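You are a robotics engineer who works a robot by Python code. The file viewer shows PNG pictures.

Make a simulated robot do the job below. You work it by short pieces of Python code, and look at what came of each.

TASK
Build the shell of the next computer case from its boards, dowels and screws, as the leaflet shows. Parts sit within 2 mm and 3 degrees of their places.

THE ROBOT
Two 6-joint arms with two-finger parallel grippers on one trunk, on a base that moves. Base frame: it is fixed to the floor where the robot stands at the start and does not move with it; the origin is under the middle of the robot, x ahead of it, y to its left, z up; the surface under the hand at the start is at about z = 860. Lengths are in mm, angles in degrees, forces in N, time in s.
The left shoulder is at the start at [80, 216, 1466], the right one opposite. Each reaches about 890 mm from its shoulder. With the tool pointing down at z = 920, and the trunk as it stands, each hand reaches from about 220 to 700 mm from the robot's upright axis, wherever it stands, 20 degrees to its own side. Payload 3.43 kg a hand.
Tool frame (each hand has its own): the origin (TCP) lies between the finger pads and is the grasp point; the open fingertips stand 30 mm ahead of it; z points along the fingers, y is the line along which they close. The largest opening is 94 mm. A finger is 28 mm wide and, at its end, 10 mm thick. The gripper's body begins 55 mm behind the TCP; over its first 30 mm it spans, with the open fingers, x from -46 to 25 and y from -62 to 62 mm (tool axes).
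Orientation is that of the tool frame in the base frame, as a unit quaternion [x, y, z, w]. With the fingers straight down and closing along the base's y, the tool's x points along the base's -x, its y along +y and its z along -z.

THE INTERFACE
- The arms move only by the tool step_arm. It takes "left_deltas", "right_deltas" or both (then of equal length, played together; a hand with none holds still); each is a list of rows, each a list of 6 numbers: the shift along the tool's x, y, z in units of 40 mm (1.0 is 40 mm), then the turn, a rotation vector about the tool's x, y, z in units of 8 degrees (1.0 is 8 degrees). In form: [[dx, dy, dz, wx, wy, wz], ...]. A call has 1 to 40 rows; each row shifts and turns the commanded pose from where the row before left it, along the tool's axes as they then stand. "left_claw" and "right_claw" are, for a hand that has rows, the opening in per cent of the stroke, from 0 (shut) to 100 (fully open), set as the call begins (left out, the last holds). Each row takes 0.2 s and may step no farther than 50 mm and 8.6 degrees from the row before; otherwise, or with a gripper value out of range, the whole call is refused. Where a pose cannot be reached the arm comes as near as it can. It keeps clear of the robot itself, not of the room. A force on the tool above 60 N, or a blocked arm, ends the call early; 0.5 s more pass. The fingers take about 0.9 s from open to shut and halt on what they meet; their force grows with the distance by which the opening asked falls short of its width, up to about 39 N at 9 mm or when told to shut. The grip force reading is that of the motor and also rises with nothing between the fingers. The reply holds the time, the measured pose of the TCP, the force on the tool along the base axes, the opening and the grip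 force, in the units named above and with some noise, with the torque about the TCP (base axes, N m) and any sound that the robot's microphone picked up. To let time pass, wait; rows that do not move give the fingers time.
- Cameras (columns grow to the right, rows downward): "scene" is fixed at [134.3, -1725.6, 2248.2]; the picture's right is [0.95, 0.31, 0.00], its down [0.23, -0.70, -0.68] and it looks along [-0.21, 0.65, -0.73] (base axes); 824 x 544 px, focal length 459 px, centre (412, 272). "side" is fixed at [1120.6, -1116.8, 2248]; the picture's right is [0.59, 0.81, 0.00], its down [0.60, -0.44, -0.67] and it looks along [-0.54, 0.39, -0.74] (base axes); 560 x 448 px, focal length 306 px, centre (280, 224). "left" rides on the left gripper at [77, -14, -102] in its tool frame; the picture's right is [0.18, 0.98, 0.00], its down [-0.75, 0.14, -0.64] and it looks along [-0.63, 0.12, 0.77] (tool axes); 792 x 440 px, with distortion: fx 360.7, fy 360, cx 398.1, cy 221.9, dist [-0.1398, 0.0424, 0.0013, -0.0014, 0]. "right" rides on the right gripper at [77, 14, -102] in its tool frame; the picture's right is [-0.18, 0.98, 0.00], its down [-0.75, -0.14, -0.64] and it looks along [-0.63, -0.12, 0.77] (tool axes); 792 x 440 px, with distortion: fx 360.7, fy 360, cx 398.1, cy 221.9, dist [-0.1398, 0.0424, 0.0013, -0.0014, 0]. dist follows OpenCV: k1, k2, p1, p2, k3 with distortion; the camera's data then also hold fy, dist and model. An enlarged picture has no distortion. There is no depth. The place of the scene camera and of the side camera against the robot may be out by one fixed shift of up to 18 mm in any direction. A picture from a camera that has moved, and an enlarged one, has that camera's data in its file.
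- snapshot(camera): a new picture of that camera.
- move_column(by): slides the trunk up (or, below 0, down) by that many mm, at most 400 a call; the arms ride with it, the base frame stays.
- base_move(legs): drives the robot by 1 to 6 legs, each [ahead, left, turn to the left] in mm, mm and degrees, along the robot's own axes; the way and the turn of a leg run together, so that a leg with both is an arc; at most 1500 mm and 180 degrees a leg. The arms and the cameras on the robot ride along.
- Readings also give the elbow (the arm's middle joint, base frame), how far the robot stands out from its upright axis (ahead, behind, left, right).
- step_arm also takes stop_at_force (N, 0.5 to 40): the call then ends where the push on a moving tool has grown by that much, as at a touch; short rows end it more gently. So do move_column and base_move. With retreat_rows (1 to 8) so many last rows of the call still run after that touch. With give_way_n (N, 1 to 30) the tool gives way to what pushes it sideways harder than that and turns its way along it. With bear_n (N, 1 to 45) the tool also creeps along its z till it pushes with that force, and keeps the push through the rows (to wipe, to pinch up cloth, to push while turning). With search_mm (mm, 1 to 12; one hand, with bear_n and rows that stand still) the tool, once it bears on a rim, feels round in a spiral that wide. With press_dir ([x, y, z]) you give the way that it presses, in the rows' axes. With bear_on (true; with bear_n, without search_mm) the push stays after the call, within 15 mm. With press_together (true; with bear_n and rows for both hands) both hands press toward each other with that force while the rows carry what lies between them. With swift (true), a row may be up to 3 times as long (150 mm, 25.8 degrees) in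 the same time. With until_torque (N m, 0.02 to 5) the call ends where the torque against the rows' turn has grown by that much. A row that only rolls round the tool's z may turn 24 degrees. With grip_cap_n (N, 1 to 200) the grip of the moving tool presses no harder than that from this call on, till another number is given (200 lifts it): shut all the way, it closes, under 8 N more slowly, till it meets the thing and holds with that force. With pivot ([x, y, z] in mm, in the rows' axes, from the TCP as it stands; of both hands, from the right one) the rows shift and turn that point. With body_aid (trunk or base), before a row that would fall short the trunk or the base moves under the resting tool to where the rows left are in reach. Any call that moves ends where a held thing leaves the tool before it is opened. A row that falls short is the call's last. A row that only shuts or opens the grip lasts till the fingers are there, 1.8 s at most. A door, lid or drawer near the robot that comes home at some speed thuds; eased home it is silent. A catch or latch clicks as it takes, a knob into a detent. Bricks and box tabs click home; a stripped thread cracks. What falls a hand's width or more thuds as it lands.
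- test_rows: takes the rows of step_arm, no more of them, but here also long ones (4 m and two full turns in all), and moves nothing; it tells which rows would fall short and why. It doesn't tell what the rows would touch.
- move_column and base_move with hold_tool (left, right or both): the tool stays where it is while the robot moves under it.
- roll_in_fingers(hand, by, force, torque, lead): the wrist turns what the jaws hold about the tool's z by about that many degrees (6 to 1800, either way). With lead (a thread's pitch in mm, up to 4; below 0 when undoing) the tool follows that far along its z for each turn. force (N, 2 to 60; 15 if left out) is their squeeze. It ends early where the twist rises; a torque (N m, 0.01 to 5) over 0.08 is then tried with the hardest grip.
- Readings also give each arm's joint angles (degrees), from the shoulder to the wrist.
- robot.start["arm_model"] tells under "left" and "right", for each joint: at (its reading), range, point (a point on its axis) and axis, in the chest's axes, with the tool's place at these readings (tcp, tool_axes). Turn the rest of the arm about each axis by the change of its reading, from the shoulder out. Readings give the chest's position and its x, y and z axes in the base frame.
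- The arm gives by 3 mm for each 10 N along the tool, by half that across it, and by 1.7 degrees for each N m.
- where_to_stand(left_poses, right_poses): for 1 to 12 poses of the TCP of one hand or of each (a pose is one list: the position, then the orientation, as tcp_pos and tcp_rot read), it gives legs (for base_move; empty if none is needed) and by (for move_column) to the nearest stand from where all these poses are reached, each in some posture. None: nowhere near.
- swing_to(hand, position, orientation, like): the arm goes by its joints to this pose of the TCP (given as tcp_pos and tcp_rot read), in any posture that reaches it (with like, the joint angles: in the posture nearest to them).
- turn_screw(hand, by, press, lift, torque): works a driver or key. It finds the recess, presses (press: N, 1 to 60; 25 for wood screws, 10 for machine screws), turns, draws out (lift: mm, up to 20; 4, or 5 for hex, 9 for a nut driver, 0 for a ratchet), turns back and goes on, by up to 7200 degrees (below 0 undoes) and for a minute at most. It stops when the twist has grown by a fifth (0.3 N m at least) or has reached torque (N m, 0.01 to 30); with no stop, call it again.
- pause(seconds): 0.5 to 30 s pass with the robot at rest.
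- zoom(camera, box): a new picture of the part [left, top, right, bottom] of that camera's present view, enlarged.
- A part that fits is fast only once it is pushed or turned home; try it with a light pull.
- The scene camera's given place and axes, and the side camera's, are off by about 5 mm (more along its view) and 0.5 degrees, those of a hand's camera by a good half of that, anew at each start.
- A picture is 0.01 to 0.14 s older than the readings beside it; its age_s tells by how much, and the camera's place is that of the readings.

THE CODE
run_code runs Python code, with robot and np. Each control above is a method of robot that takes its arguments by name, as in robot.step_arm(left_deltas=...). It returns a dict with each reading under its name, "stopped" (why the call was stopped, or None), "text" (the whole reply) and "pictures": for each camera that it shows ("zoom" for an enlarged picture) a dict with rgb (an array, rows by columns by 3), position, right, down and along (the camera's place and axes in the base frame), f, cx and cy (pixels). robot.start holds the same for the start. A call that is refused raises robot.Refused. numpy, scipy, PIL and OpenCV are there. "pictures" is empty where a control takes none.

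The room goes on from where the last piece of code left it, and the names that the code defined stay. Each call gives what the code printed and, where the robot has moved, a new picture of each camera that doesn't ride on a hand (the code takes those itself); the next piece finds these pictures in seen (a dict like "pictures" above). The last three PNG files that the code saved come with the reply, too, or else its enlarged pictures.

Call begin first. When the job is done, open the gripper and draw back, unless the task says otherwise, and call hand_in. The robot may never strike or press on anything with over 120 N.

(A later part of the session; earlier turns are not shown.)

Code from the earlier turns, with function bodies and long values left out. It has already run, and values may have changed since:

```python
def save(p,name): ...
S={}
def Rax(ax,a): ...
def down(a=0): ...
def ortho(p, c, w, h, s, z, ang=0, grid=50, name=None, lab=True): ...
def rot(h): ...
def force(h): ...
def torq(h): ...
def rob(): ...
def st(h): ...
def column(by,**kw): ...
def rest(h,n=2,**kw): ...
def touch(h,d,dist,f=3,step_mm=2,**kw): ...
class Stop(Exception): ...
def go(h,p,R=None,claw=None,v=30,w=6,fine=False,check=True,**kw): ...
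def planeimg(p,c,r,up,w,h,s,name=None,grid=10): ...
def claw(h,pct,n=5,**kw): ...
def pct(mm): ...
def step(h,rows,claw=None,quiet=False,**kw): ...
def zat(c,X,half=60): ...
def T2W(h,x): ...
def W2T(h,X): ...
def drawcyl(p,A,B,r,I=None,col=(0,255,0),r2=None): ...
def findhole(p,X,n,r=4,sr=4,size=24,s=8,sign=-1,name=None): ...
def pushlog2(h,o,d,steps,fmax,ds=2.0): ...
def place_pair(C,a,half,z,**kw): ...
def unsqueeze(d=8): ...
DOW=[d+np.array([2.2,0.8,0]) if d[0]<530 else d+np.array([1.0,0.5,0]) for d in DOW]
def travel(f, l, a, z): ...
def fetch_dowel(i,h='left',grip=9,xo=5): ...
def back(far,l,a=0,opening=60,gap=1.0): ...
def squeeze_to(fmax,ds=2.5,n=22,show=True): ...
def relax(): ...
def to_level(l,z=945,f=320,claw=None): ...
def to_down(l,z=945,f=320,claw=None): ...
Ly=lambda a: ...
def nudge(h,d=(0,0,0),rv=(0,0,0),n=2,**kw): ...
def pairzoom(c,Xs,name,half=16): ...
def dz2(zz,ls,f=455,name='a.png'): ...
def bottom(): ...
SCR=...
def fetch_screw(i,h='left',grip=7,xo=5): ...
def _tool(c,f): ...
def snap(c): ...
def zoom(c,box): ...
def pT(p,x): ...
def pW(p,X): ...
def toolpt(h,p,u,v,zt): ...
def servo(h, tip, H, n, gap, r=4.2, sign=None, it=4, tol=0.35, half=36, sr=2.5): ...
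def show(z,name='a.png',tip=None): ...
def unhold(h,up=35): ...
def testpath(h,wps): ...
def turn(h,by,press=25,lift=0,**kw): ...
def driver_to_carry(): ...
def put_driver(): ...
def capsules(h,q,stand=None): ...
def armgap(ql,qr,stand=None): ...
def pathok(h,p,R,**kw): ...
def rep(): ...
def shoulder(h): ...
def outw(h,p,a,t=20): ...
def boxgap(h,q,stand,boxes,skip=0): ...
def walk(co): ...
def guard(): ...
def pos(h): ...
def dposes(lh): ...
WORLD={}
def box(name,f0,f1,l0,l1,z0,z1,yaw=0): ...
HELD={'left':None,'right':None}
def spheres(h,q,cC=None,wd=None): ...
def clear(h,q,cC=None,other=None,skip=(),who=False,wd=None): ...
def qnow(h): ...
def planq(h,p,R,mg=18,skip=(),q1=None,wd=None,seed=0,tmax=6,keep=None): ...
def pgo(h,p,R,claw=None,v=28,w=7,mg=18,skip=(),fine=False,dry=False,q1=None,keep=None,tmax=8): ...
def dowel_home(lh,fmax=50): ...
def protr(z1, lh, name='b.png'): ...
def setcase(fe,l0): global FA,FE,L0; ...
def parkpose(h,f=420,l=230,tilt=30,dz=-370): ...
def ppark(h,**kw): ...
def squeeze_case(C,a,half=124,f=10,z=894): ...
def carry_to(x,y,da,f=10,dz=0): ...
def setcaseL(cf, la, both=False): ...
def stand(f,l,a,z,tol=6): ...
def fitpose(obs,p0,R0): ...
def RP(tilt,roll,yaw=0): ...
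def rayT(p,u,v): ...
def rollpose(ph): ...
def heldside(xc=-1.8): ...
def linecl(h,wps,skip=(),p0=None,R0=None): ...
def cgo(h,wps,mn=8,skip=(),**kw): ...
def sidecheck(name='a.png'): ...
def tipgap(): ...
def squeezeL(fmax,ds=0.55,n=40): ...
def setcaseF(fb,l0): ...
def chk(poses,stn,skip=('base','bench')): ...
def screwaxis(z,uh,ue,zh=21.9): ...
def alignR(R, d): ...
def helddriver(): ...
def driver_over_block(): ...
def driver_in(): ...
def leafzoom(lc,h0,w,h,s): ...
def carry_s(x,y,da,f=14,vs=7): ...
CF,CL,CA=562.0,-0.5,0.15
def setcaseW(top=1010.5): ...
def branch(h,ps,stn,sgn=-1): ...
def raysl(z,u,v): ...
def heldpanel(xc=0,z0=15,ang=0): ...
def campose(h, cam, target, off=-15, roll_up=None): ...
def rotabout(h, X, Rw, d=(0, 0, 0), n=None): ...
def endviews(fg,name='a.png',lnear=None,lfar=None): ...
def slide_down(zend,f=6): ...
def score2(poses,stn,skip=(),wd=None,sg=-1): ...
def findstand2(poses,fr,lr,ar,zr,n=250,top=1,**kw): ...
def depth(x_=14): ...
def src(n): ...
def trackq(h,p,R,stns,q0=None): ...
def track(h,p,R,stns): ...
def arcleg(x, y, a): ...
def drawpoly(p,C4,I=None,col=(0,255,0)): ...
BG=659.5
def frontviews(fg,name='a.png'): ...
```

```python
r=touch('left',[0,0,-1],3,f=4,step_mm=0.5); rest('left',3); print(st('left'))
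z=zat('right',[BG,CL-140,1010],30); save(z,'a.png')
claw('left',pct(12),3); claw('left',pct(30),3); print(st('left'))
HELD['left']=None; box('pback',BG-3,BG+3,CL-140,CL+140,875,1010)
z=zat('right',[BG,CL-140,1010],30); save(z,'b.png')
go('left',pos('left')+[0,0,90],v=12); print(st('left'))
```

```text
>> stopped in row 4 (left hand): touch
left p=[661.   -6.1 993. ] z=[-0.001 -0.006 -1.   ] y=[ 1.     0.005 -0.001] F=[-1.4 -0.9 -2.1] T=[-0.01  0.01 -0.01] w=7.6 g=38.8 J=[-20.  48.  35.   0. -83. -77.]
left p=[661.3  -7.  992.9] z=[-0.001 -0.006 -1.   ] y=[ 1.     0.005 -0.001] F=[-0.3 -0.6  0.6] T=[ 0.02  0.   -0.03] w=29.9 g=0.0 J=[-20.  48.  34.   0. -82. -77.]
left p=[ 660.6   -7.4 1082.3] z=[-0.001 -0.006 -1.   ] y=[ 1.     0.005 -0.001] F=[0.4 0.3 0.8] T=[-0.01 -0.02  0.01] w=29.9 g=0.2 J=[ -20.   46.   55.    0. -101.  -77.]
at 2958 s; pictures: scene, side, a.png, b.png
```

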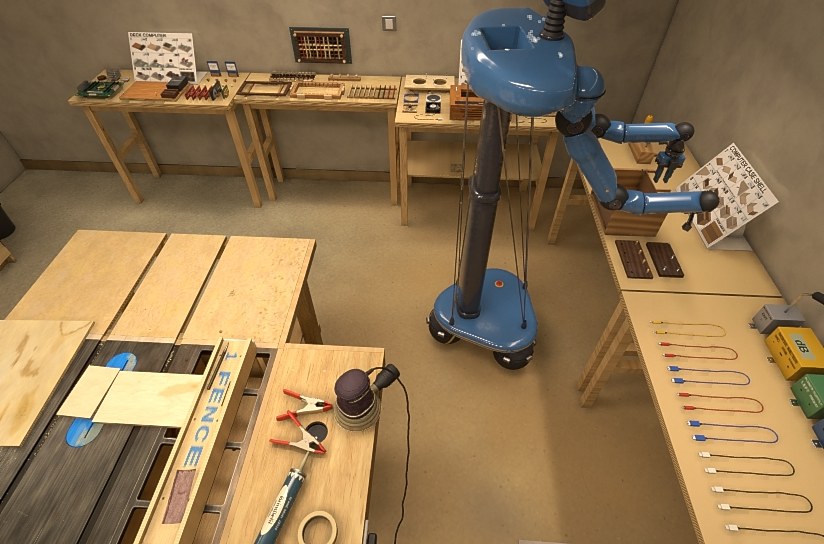

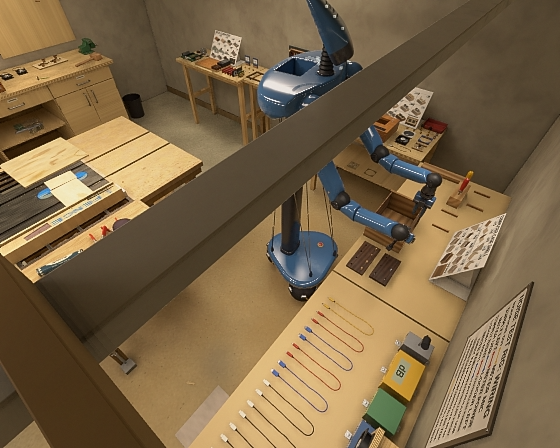

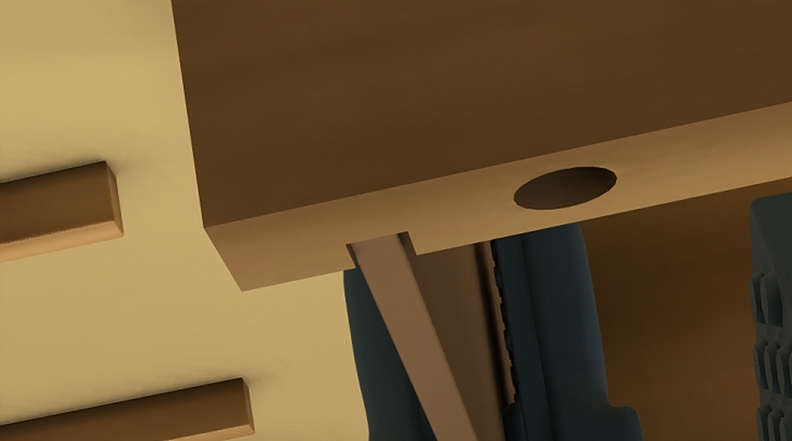

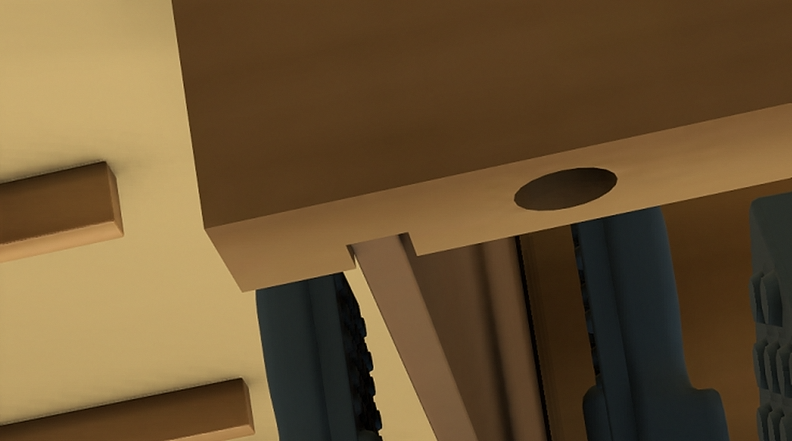

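```python
z=zat('right',[BG,CL+138,1008],22); save(z,'a.png')
p=snap('right')
ppark('right',claw=pct(36))
P,R=campose('left',[690,-12,1090],[985,-12,985],-20); print(P)
pgo('left',P,R,claw=pct(90)); rest('left',2)
p=snap('left'); c0,hs,Rb=WORLD['leaflet']
up=np.array([np.sin(np.radians(26)),0,np.cos(np.radians(26))]); cL=np.array([866,-12,860])+up*155
planeimg(p,cL,[0,-1,0],up,440,320,2.5,'b.png',grid=0)
print(DOW,SCR)
```

```text
[ 820.547    3.    1086.191]
[array([ 505.2, -216.2,  890.3]), array([ 504.8, -271.2,  890.3]), array([ 504.4, -326.2,  890.3]), array([ 504. , -381.2,  890.3]), array([ 565.8, -216.9,  890.3]), array([ 565.6, -272.1,  890.3]), array([ 565.4, -327.1,  890.3]), array([ 565. , -382.3,  890.3])] [array([ 634.2, -229. ,  896.2]), array([ 633.3, -299.1,  896.2]), array([ 632.8, -369.1,  896.2]), array([ 689.1, -229.4,  896.2]), array([ 688.5, -299.5,  896.2]), array([ 688. , -369.6,  896.2])]
at 2966 s; pictures: scene, side, a.png, b.png
```

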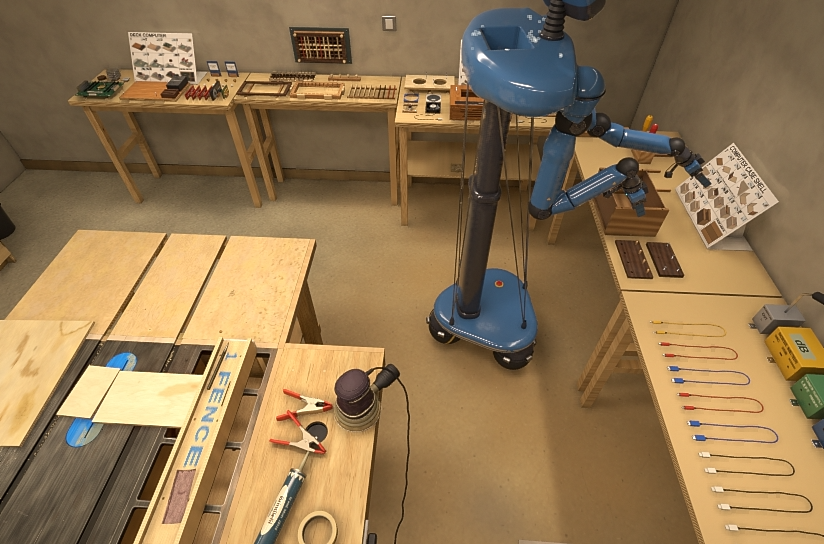

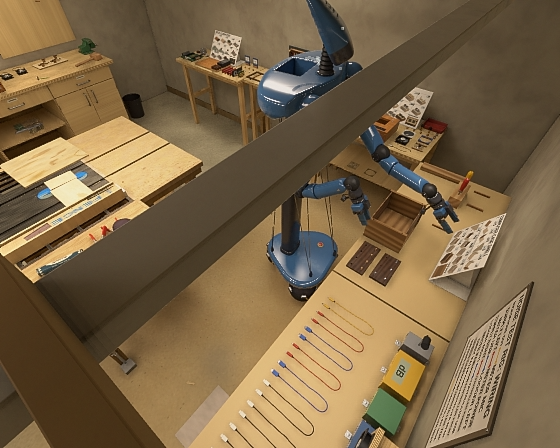

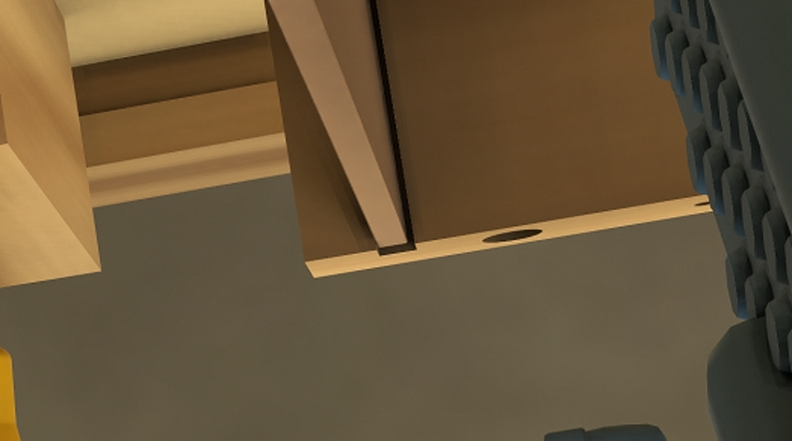

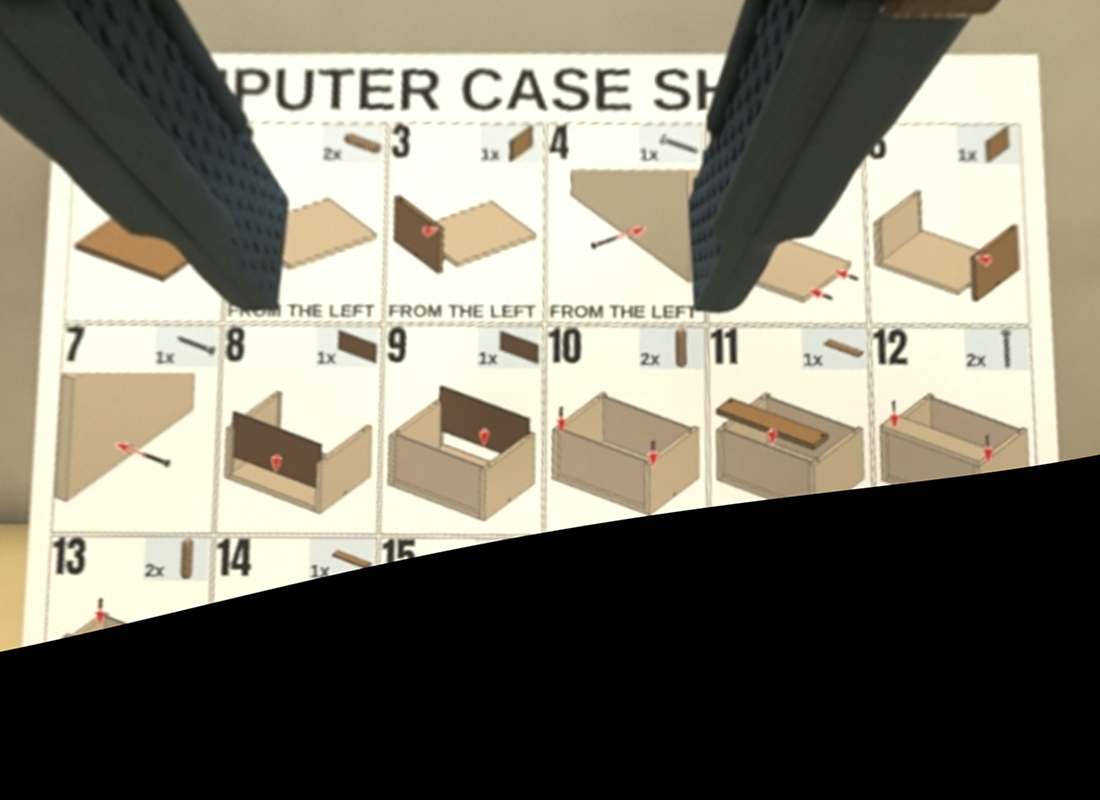

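```python
ppark('left',claw=pct(36))
HA=np.array([CF-83.5,CL+142.5,1010.3]); HB=np.array([CF-83.5,CL-142.5,1010.3])
for hh in ('right','left'):
    poses=[(hh,DOW[7]+[5,0,21],down(0)),(hh,DOW[6]+[5,0,21],down(0)),(hh,HB+[5,0,75],down(0)),(hh,HB+[5,0,38],down(0)),(hh,HA+[5,0,75],down(0)),(hh,HA+[5,0,38],down(0))]
    print(hh); s_=findstand2(poses,(-150,160),(-500,250),(-40,40),(1380,1503),n=200,skip=('trays','sideA','sideB','pfront'),wd=36)
```

```text
right
-0.7 [ -80.  -92.    7. 1503.]
      ([16, 41, 31, 0, -71, -9], 20, 'bench')
      ([10, 38, 35, 0, -73, -3], 20, 'bench')
      ([-12, 24, 91, 0, -115, 19], 99, '')
      ([-12, 23, 87, 0, -109, 19], 134, 'body')
      ([-37, 55, 35, 0, -90, 44], 165, 'body')
      ([-37, 61, 17, 0, -78, 44], 142, 'base')
left
-0.2 [-145. -450.  -25. 1503.]
      ([16, 44, 25, 0, -68, 10], 20, 'bench')
      ([21, 41, 31, 0, -71, 4], 20, 'bench')
      ([43, 25, 91, 0, -115, -18], 99, '')
      ([43, 23, 86, 0, -109, -18], 142, 'base')
      ([68, 54, 36, 0, -91, -43], 165, 'pback')
      ([68, 59, 21, 0, -80, -43], 141, 'base')
at 2970 s; pictures: scene, side
```

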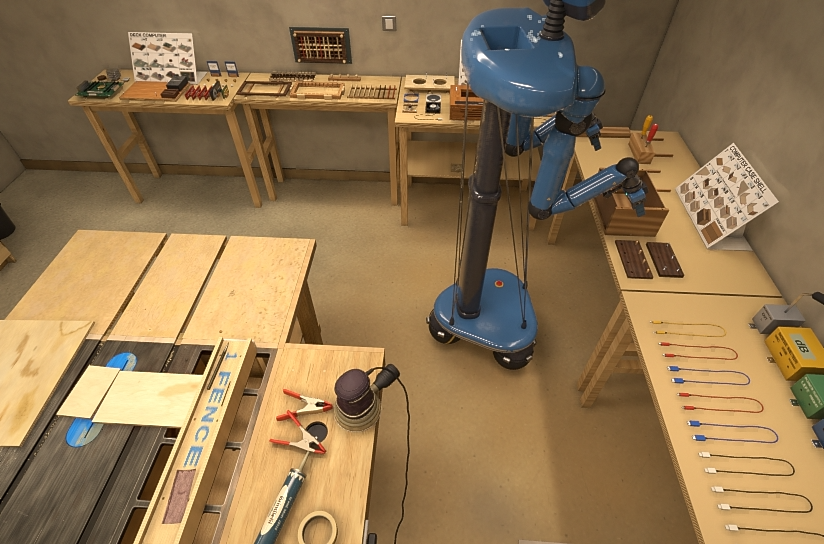

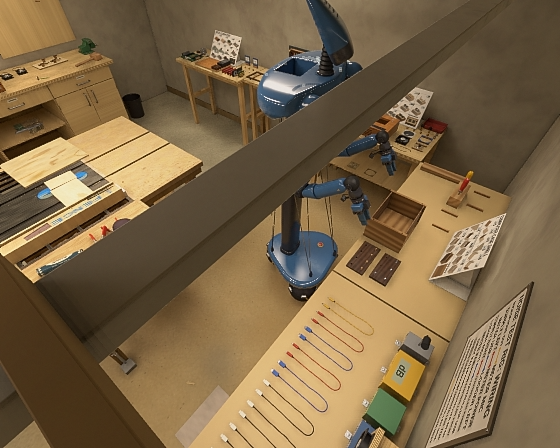

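```python
def pick_pin(d,h,a,grip,xo,r,L,hd,name='a.png',sign=None):
    R=down(a); o=-R[:,0]*xo; d=np.array(d,float)
    pgo(h,d+o+[0,0,70],R,claw=pct(36),mg=14)
    cgo(h,[(d+o+[0,0,30-grip+12],R)],mn=6,skip=('trays','bench'),v=15,fine=True); rest(h,1)
    z=zat(h,d,45); X,rr,I=findhole(z,d,[0,0,1],r=r,sr=2.5,sign=sign); print('pin seen',X.round(1),round(rr,2))
    if abs(rr-r)>=0.5: 
        show(dict(z,I=I),name); raise Stop('pin not found')
    d=X
    go(h,d+o+[0,0,30-grip],R,v=6,fine=0.7)
    claw(h,0,6); a_t=W2T(h,d); print(st(h),a_t.round(2))
    go(h,pos(h)+[0,0,22],v=4,stop_at_force=8); go(h,pos(h)+[0,0,40],v=15); rest(h,1)
    z=zat(h,T2W(h,[xo,0,36]),50)
    J=drawcyl(z,T2W(h,[a_t[0],0,a_t[2]]),T2W(h,[a_t[0],0,a_t[2]+hd[0]]),r,r2=hd[1]); J.paste(I,(0,0)); J.save(name)
    HELD[h]=[(a_t[0],0,zz,5) for zz in (30,40,a_t[2]+L-4)]
    return np.array([a_t[0],0,a_t[2]+L]),z
column(1465-S['chest position'][2])
TIP,z=pick_pin(DOW[7],'right',0,9,5,2.8,30,(27.5,4)); print(TIP)
```

```text
col None  1464.5
  clearance [(151, 'body', 13)]
pin seen [ 564.4 -381.8  890.3] 2.85
right p=[ 568.6 -383.3  910.6] z=[ 0.005  0.007 -1.   ] y=[-0.004  1.     0.007] F=[-0.8  0.  -0.5] T=[-0.02 -0.01  0.01] w=6.4 g=39.4 J=[ 18.  15.  80.   0. -95. -11.] [ 4.38  1.38 20.29]
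[ 4.378  0.    50.289]
at 2984 s; pictures: scene, side, a.png
```

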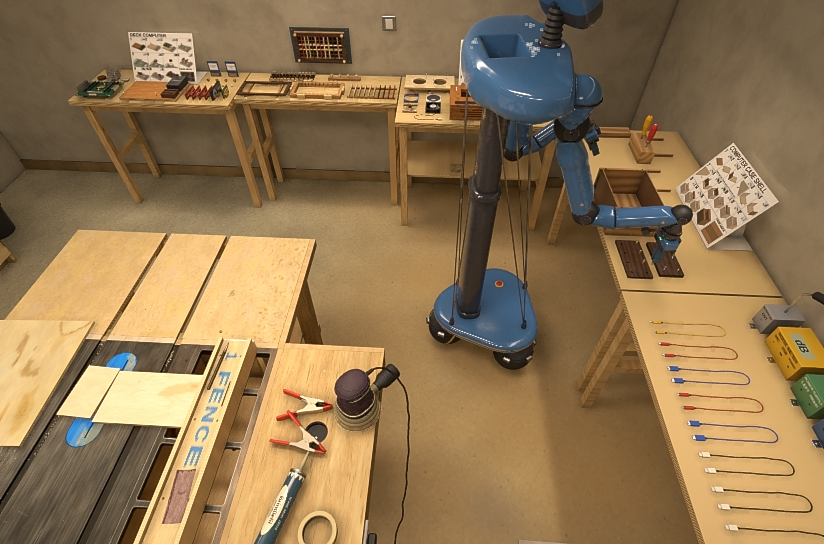

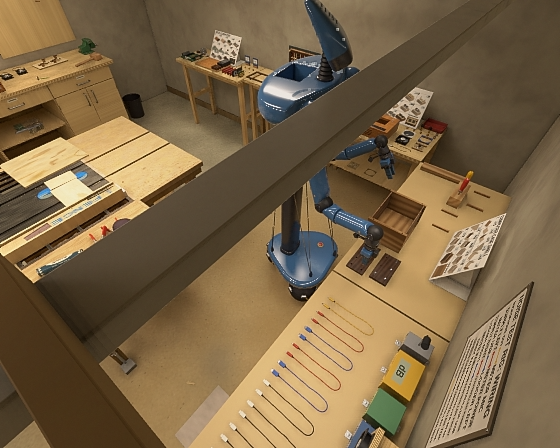

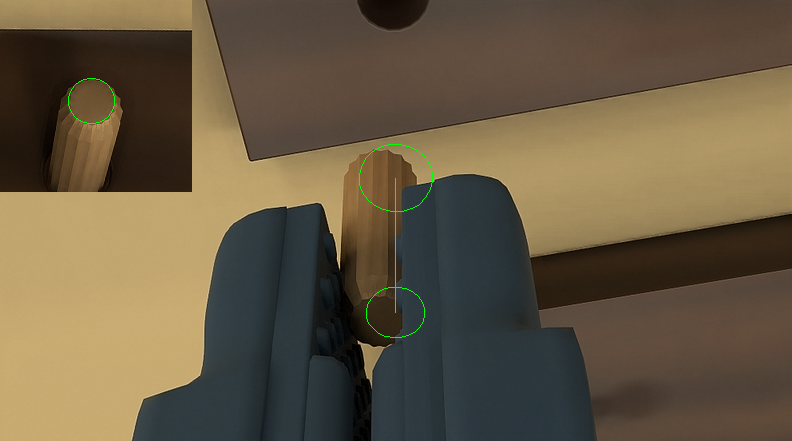

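```python
e1=toolpt('right',z,380,184,47.8); e0=toolpt('right',z,380,320,20.3); print(e0,e1)
TIP=e1+(e1-e0)/27.5*2.5; print(TIP)
poses=[('right',HB+[5,0,80],down(0)),('right',HB+[5,0,36],down(0))]
s_=findstand2(poses,(-220,60),(-100,200),(-15,15),(1400,1503),n=120,skip=('sideA','sideB','pfront'),wd=36)
pgo('right',*parkpose('right'))
stand(s_[0],s_[1],s_[2],s_[3]); print(rob(),S['chest position'])
```

```text
[ 4.157 -0.629 20.3  ] [ 4.49  -0.769 47.8  ]
[ 4.521 -0.782 50.3  ]
18.2 [-214.  176.    3. 1503.]
      ([13, 49, 48, 0, -97, -10], 148, 'trays')
      ([13, 50, 38, 0, -88, -10], 106, 'trays')
col None  1500.7
drive None  [-211.6  171.7    2.2]
[-211.613  171.658    2.2  ] [-248.2, 110.7, 1498.0]
at 2992 s; pictures: scene, side
```

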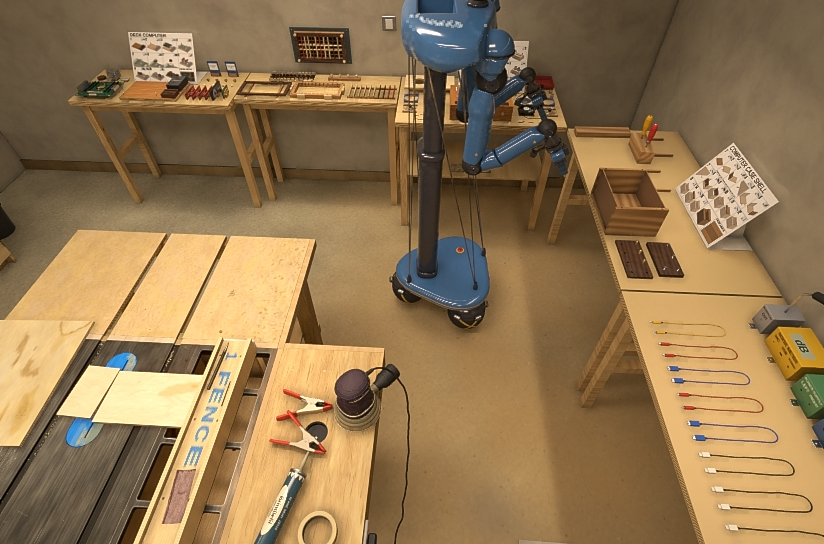

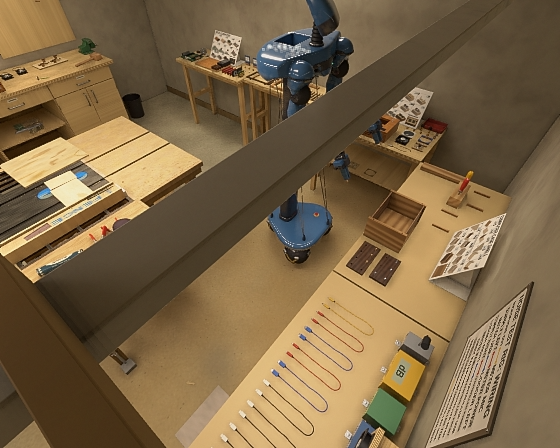

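```python
h='right'; R=down(0)
pgo(h,HB+[0,0,24]-R@TIP,R,mg=12,fine=True); rest(h,2)
z,ok=servo(h,TIP,HB,[0,0,1],18,r=4,sr=4); show(z,'a.png',TIP); print(st(h))
```

```text
servo [ 1.94 -1.14 -6.27] 3.97
   servo [-0.01  0.46 -1.43] 3.99
   servo [-0.55 -0.56 -0.31] 3.99
   servo [-0.59 -0.55 -0.42] 3.99
right p=[ 486.  -144.  1077.8] z=[-0.004  0.001 -1.   ] y=[-0.     1.     0.001] F=[-0.7 -0.3  0.4] T=[ 0.01 -0.    0.02] w=6.4 g=39.1 J=[ 12.  49.  47.   0. -96. -10.]
at 2999 s; pictures: scene, side, a.png
```

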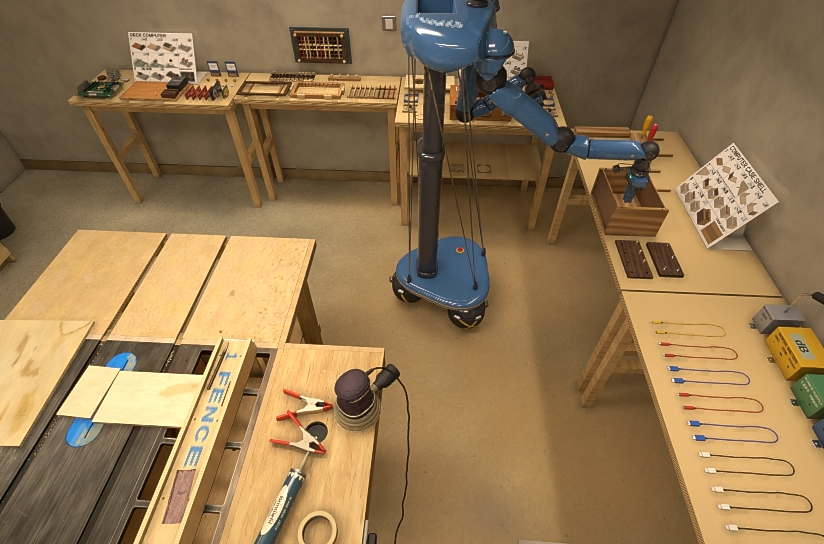

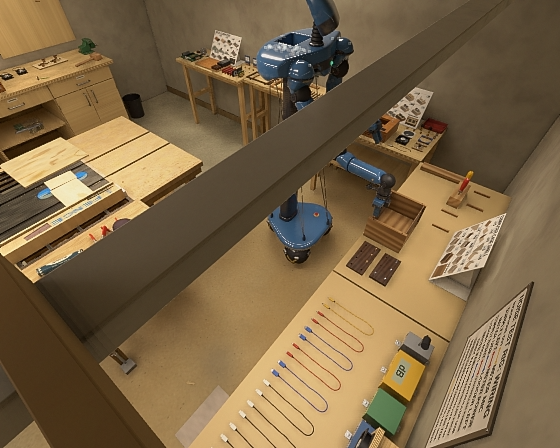

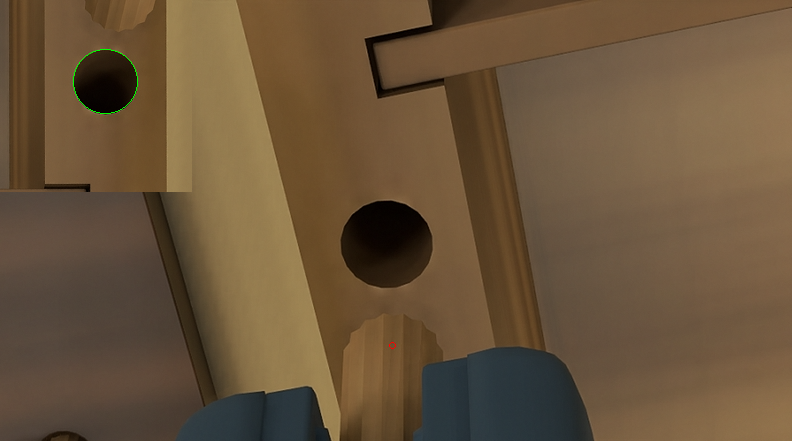

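```python
r=touch(h,[0,0,-1],26,f=4,step_mm=1.2); print(st(h),T2W(h,TIP).round(1))
z=zat(h,HB,45); show(z,'a.png',TIP)
r=step(h,[[0]*6]*5,bear_n=17,search_mm=3); print(st(h),T2W(h,TIP).round(1))
z=zat(h,HB,45); show(z,'b.png',TIP)
```

```text
>> stopped in row 20 (right hand): touch
right p=[ 484.5 -143.4 1056.2] z=[-0.003  0.004 -1.   ] y=[-0.     1.     0.004] F=[-1.4  2.  -0.5] T=[0.09 0.01 0.01] w=6.4 g=39.0 J=[ 12.  49.  43.   0. -92. -10.] [ 479.8 -144.  1005.9]
  >> the right tool went since the first touch: [-3.7, 1.5, -6.0]
right p=[ 481.6 -141.3 1050.5] z=[-0.021 -0.023 -1.   ] y=[ 0.002  1.    -0.023] F=[-4.4 -6.6  8.8] T=[-0.12  0.16  0.06] w=6.4 g=39.3 J=[ 11.  50.  40.  -2. -91.  -9.] [ 476.  -143.2 1000.3]
at 3021 s; pictures: scene, side, a.png, b.png
```

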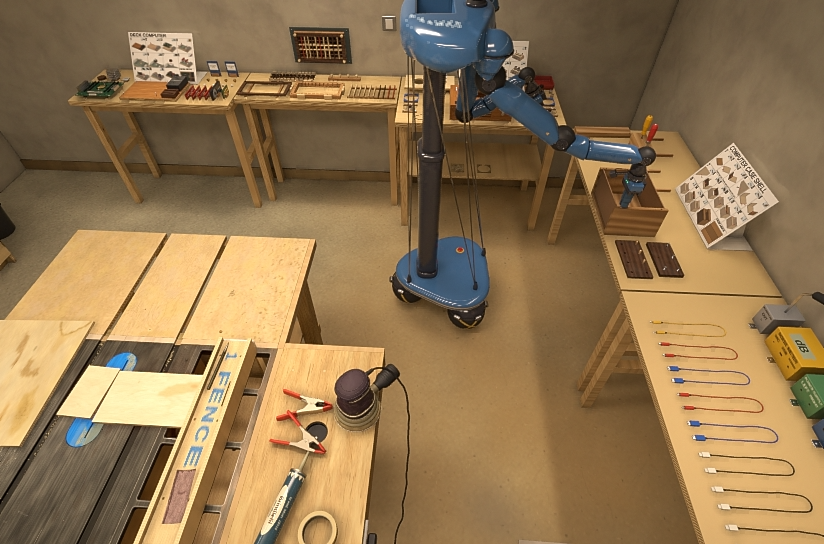

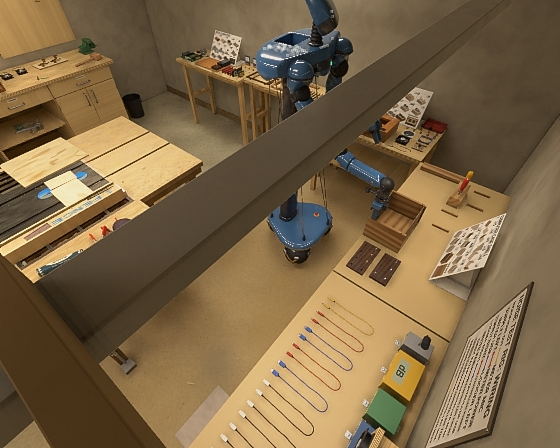

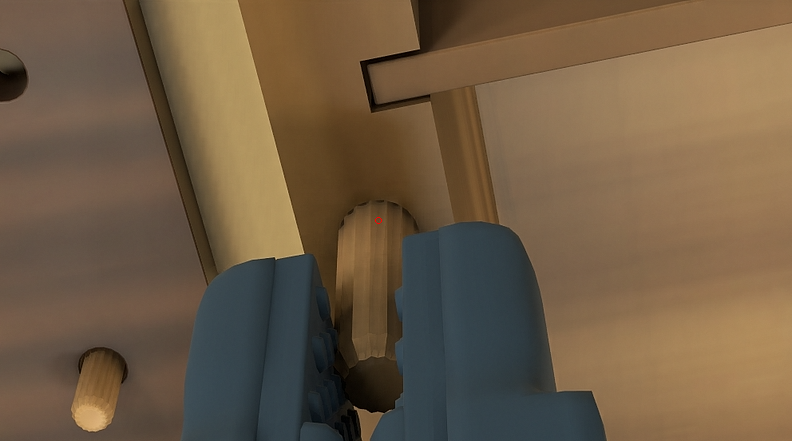

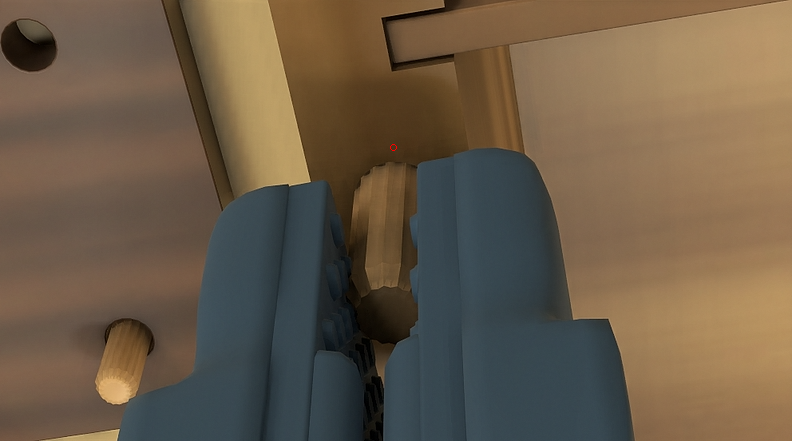

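```python
F=force(h); nudge(h,[0.12*F[0],0.12*F[1],0.2*F[2]],n=2); print(st(h))
claw(h,pct(14),3); claw(h,pct(30),3); HELD[h]=None
go(h,HB+[5,0,62],down(0),v=6,fine=True); rest(h,2)
z=zat(h,HB+[0,0,10],45); save(z,'a.png')
X,rr,I=findhole(z,HB+[0,0,20],[0,0,1],r=2.8,sr=6,sign=None); print(X,rr); I.save('b.png')
ortho(z,HB+[5,0,0],50,60,12,1010.3,name='c.png',grid=5)
```

```text
right p=[ 481.7 -141.3 1050.6] z=[-0.025 -0.021 -0.999] y=[-0.014  1.    -0.021] F=[-4.2 -5.3  6.5] T=[-0.12  0.18 -0.03] w=6.4 g=39.1 J=[ 12.  50.  40.  -2. -91. -10.]
[ 472.482 -145.103 1030.3  ] 2.7945810056068967
at 3031 s; pictures: scene, side, a.png, b.png, c.png
```

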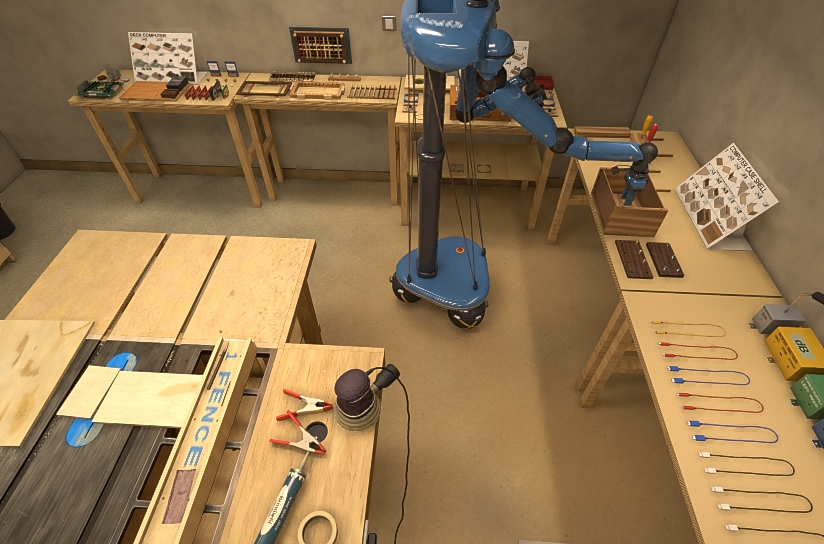

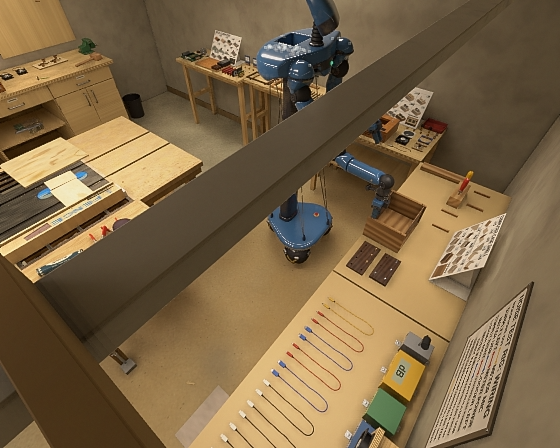

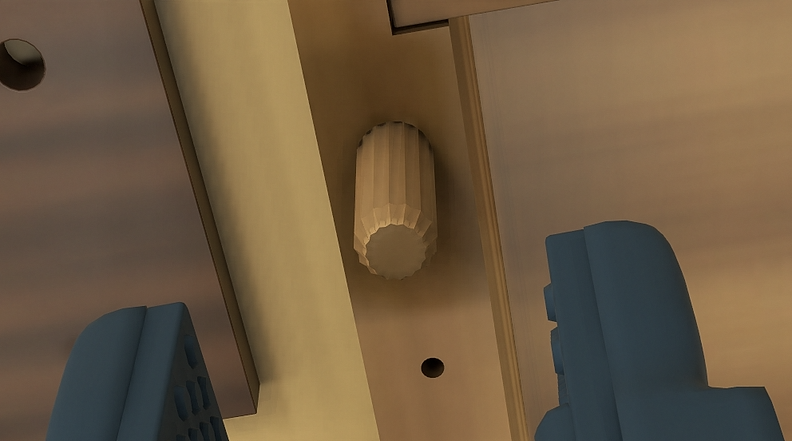

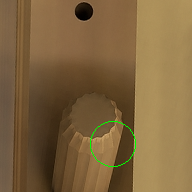

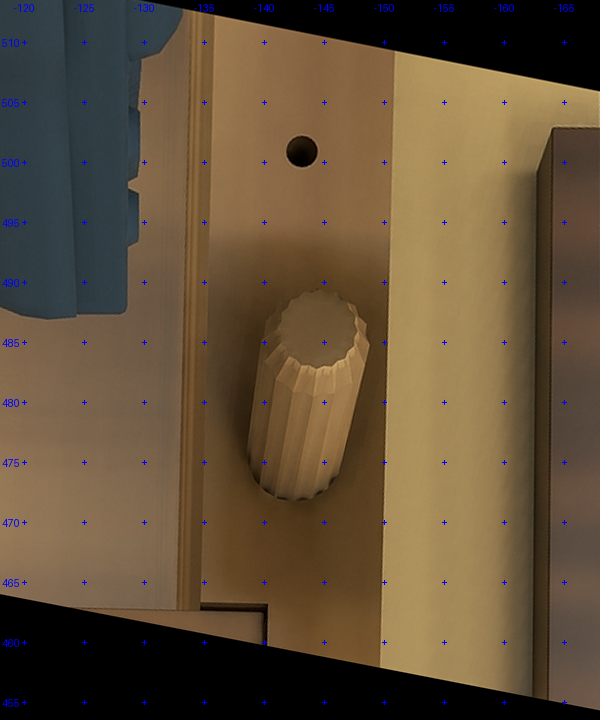

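```python
HB=np.array([476.0,-142.5,1010.3])
claw(h,0,5); print(st(h))
go(h,HB+[2,0,30+20+6],down(0),v=5,fine=0.5); rest(h,1)
z=zat(h,HB+[0,0,20],40); save(z,'a.png'); print(st(h))
r=touch(h,[0,0,-1],10,f=4,step_mm=0.8); rest(h,2); print(st(h)); z=zat(h,HB+[0,0,20],40); save(z,'b.png')
```

```text
right p=[ 483.7 -143.9 1071.8] z=[ 0.003 -0.004 -1.   ] y=[-0.008  1.    -0.005] F=[-0.2 -0.   0.7] T=[-0.05 -0.02 -0.04] w=0.3 g=28.6 J=[ 12.  48.  48.  -0. -95. -10.]
right p=[ 478.3 -143.6 1068. ] z=[ 0.001  0.004 -1.   ] y=[-0.006  1.     0.004] F=[ 0.8 -0.3 -0.3] T=[0.03 0.03 0.02] w=0.3 g=28.5 J=[ 12.  47.  49.   0. -96. -10.]
  >> stopped in row 12 (right hand): touch
right p=[ 477.8 -142.9 1060.9] z=[ 0.003  0.004 -1.   ] y=[-0.006  1.     0.004] F=[-1.  -1.1  1.1] T=[-0.05  0.02 -0.02] w=0.3 g=29.0 J=[ 12.  47.  48.   0. -94. -10.]
at 3040 s; pictures: scene, side, a.png, b.png
```

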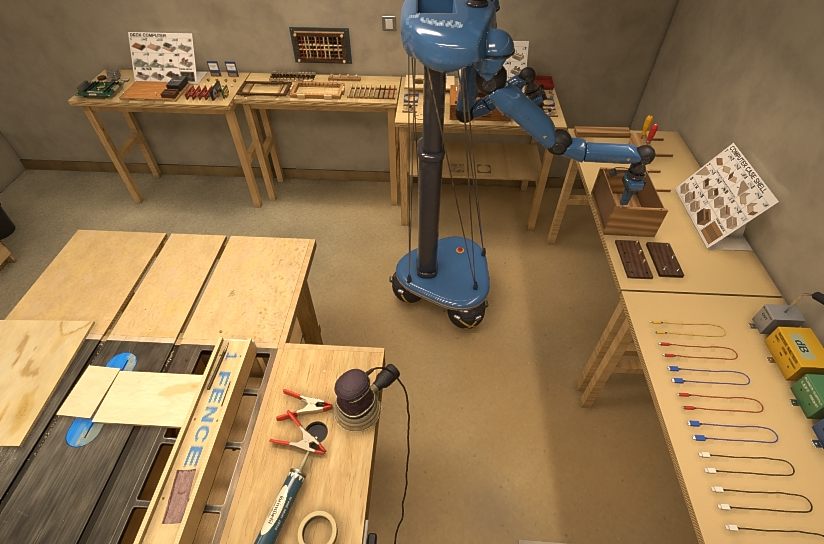

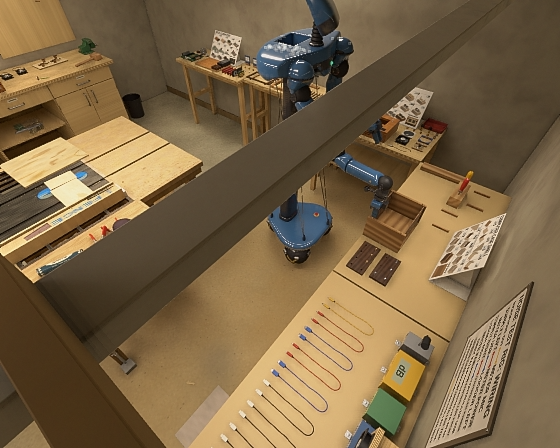

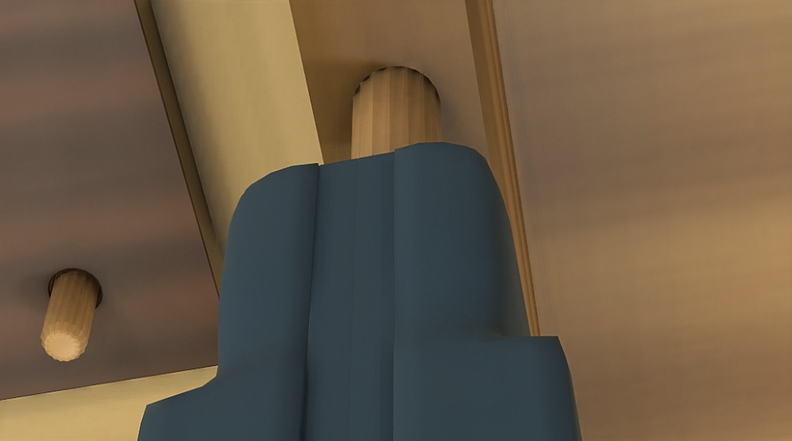

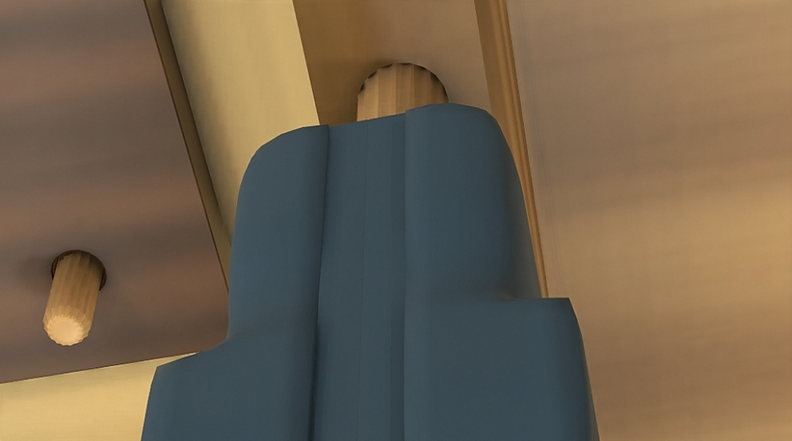

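```python
def pushdown(h,zstop,fmax,nmax=60,ztop=1010.3,off=30):
    out=[]; 
    for i in range(nmax):
        f=force(h)[2]; ds=1.2 if (f<28 and pos(h)[2]-zstop>3) else 0.5
        F=force(h); lat=np.array([F[0],F[1],0.]); lat=0.06*lat if np.linalg.norm(lat)>3 else 0*lat
        r=step(h,[[float(x) for x in list(rot(h).T@(np.array([0,0,-ds])+lat)/40)+[0,0,0]]]+[[0]*6]*1)
        out.append(f"{pos(h)[2]-off-ztop:.1f}:{force(h)[2]:.0f}")
        if r['stopped'] or force(h)[2]>fmax or pos(h)[2]<=zstop: break
    print(' '.join(out)); print(st(h)); return r
r=pushdown(h,1049.0,42)
```

```text
20.6:2 20.6:4 20.5:6 20.5:10 20.5:11 20.4:13 20.4:14 20.4:16 20.3:18 19.3:20 19.1:22 17.8:21 17.7:22 17.3:24 16.4:24 15.9:27 15.9:26 16.0:29 15.7:28 14.9:31 14.7:30 14.7:31 14.0:30 14.0:32 14.0:33 13.5:33 13.5:34 13.5:33 13.3:34 13.3:34 13.3:34 12.8:34 12.8:35 12.8:35 11.5:36 11.5:37 11.5:37 11.0:37 11.0:37 11.2:40 11.1:39 10.8:40 10.0:40 9.9:42 9.7:41 9.7:42 9.8:42 9.8:43
right p=[ 478.3 -142.3 1050.1] z=[ 0.018 -0.002 -1.   ] y=[-0.006  1.    -0.002] F=[-1.8 -0.2 43.2] T=[ 0.01  0.2  -0.03] w=0.3 g=27.9 J=[ 12.  48.  43.   0. -90. -10.]
at 3064 s; pictures: scene, side
```

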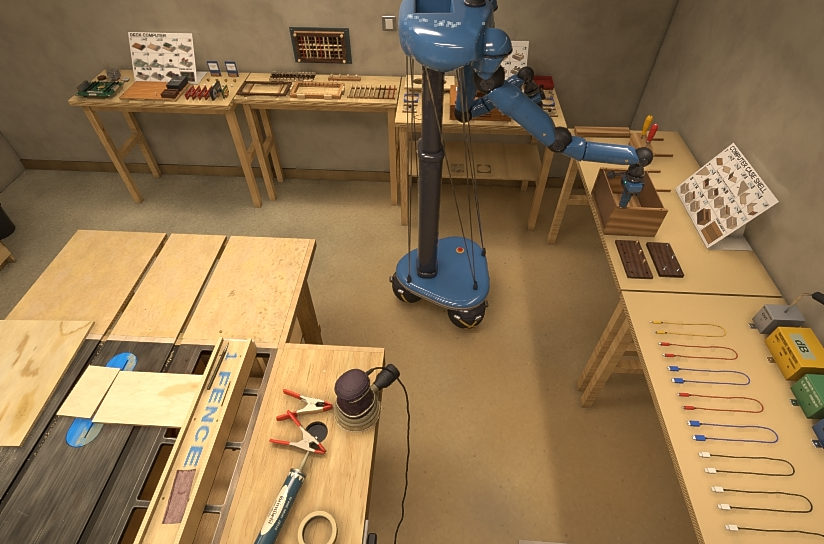

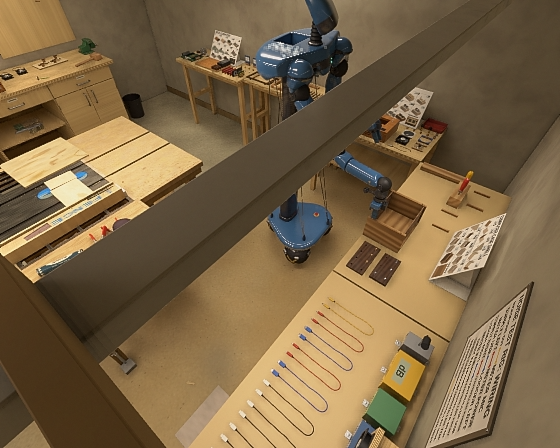

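```python
r=pushdown(h,1047.5,51,nmax=18)
step(h,[[0,0,-2.5/40,0,0,0]]*8+[[0]*6]*2); print(st(h))
```

```text
9.8:43 9.9:46 9.9:45 9.8:45 8.2:45 8.2:45 8.2:47 8.2:46 8.0:45 8.0:45 7.8:48 7.9:49 7.9:49 7.9:51 7.9:53
right p=[ 479.2 -141.6 1048.2] z=[ 0.02  -0.005 -1.   ] y=[-0.008  1.    -0.005] F=[-2.6  0.6 53. ] T=[ 0.05  0.31 -0.02] w=0.3 g=28.9 J=[ 12.  48.  41.   0. -89. -10.]
right p=[ 479.2 -141.6 1048.4] z=[ 0.018 -0.    -1.   ] y=[-0.008  1.    -0.001] F=[ 6.8 -1.4 17.8] T=[-0.04 -0.12  0.03] w=0.3 g=28.5 J=[ 12.  46.  46.   0. -92. -10.]
at 3074 s; pictures: scene, side
```

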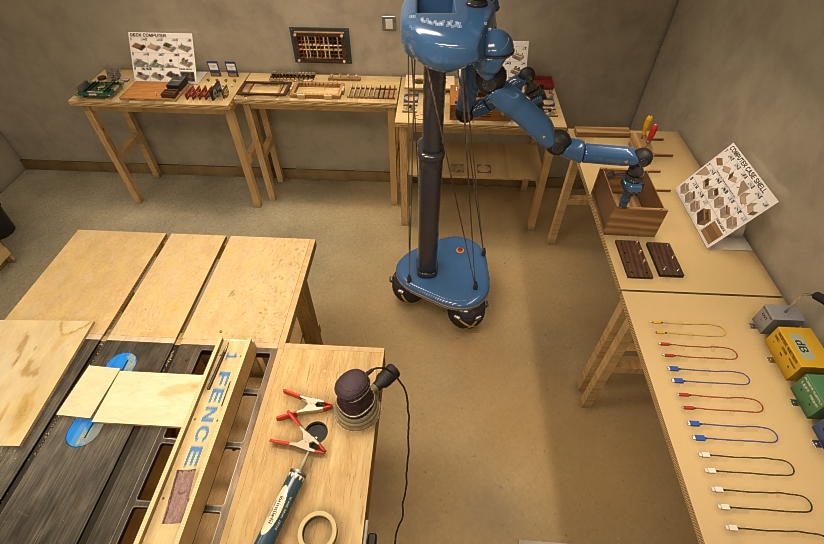

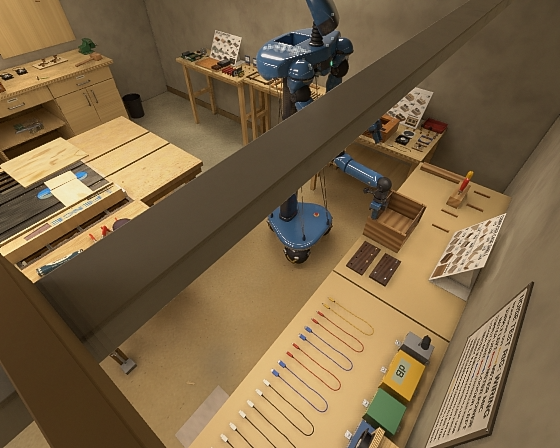

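```python
def liftoff(h,up=20):
    for i in range(25):
        F=force(h)
        if F[2]<2.5: break
        lat=np.array([F[0],F[1],0.]); d=np.array([0,0,min(4,1+0.25*F[2])])+0.2*lat
        step(h,[[float(x) for x in list(rot(h).T@d/40)+[0,0,0]]]+[[0]*6])
    nudge(h,[0,0,up]); 
liftoff(h); print(st(h))
go(h,HB+[5,0,75],down(0),claw=pct(50),v=10); rest(h,2)
z=zat(h,HB+[10,0,0],50); ortho(z,HB+[5,0,0],50,70,10,1010.3,name='c.png',grid=5); save(z,'a.png')
print(findhole(z,HB+[25,0,0],[0,0,1],r=1.3,sr=3)[:2])
```

```text
right p=[ 476.  -142.5 1065.9] z=[ 0.     0.002 -1.   ] y=[-0.008  1.     0.002] F=[ 0.3  0.4 -0.4] T=[-0.03 -0.   -0.02] w=0.3 g=28.5 J=[ 12.  46.  50.   0. -96. -10.]
(array([ 500.033, -143.423, 1010.3  ]), np.float64(1.264714145489235))
at 3078 s; pictures: scene, side, c.png, a.png
```

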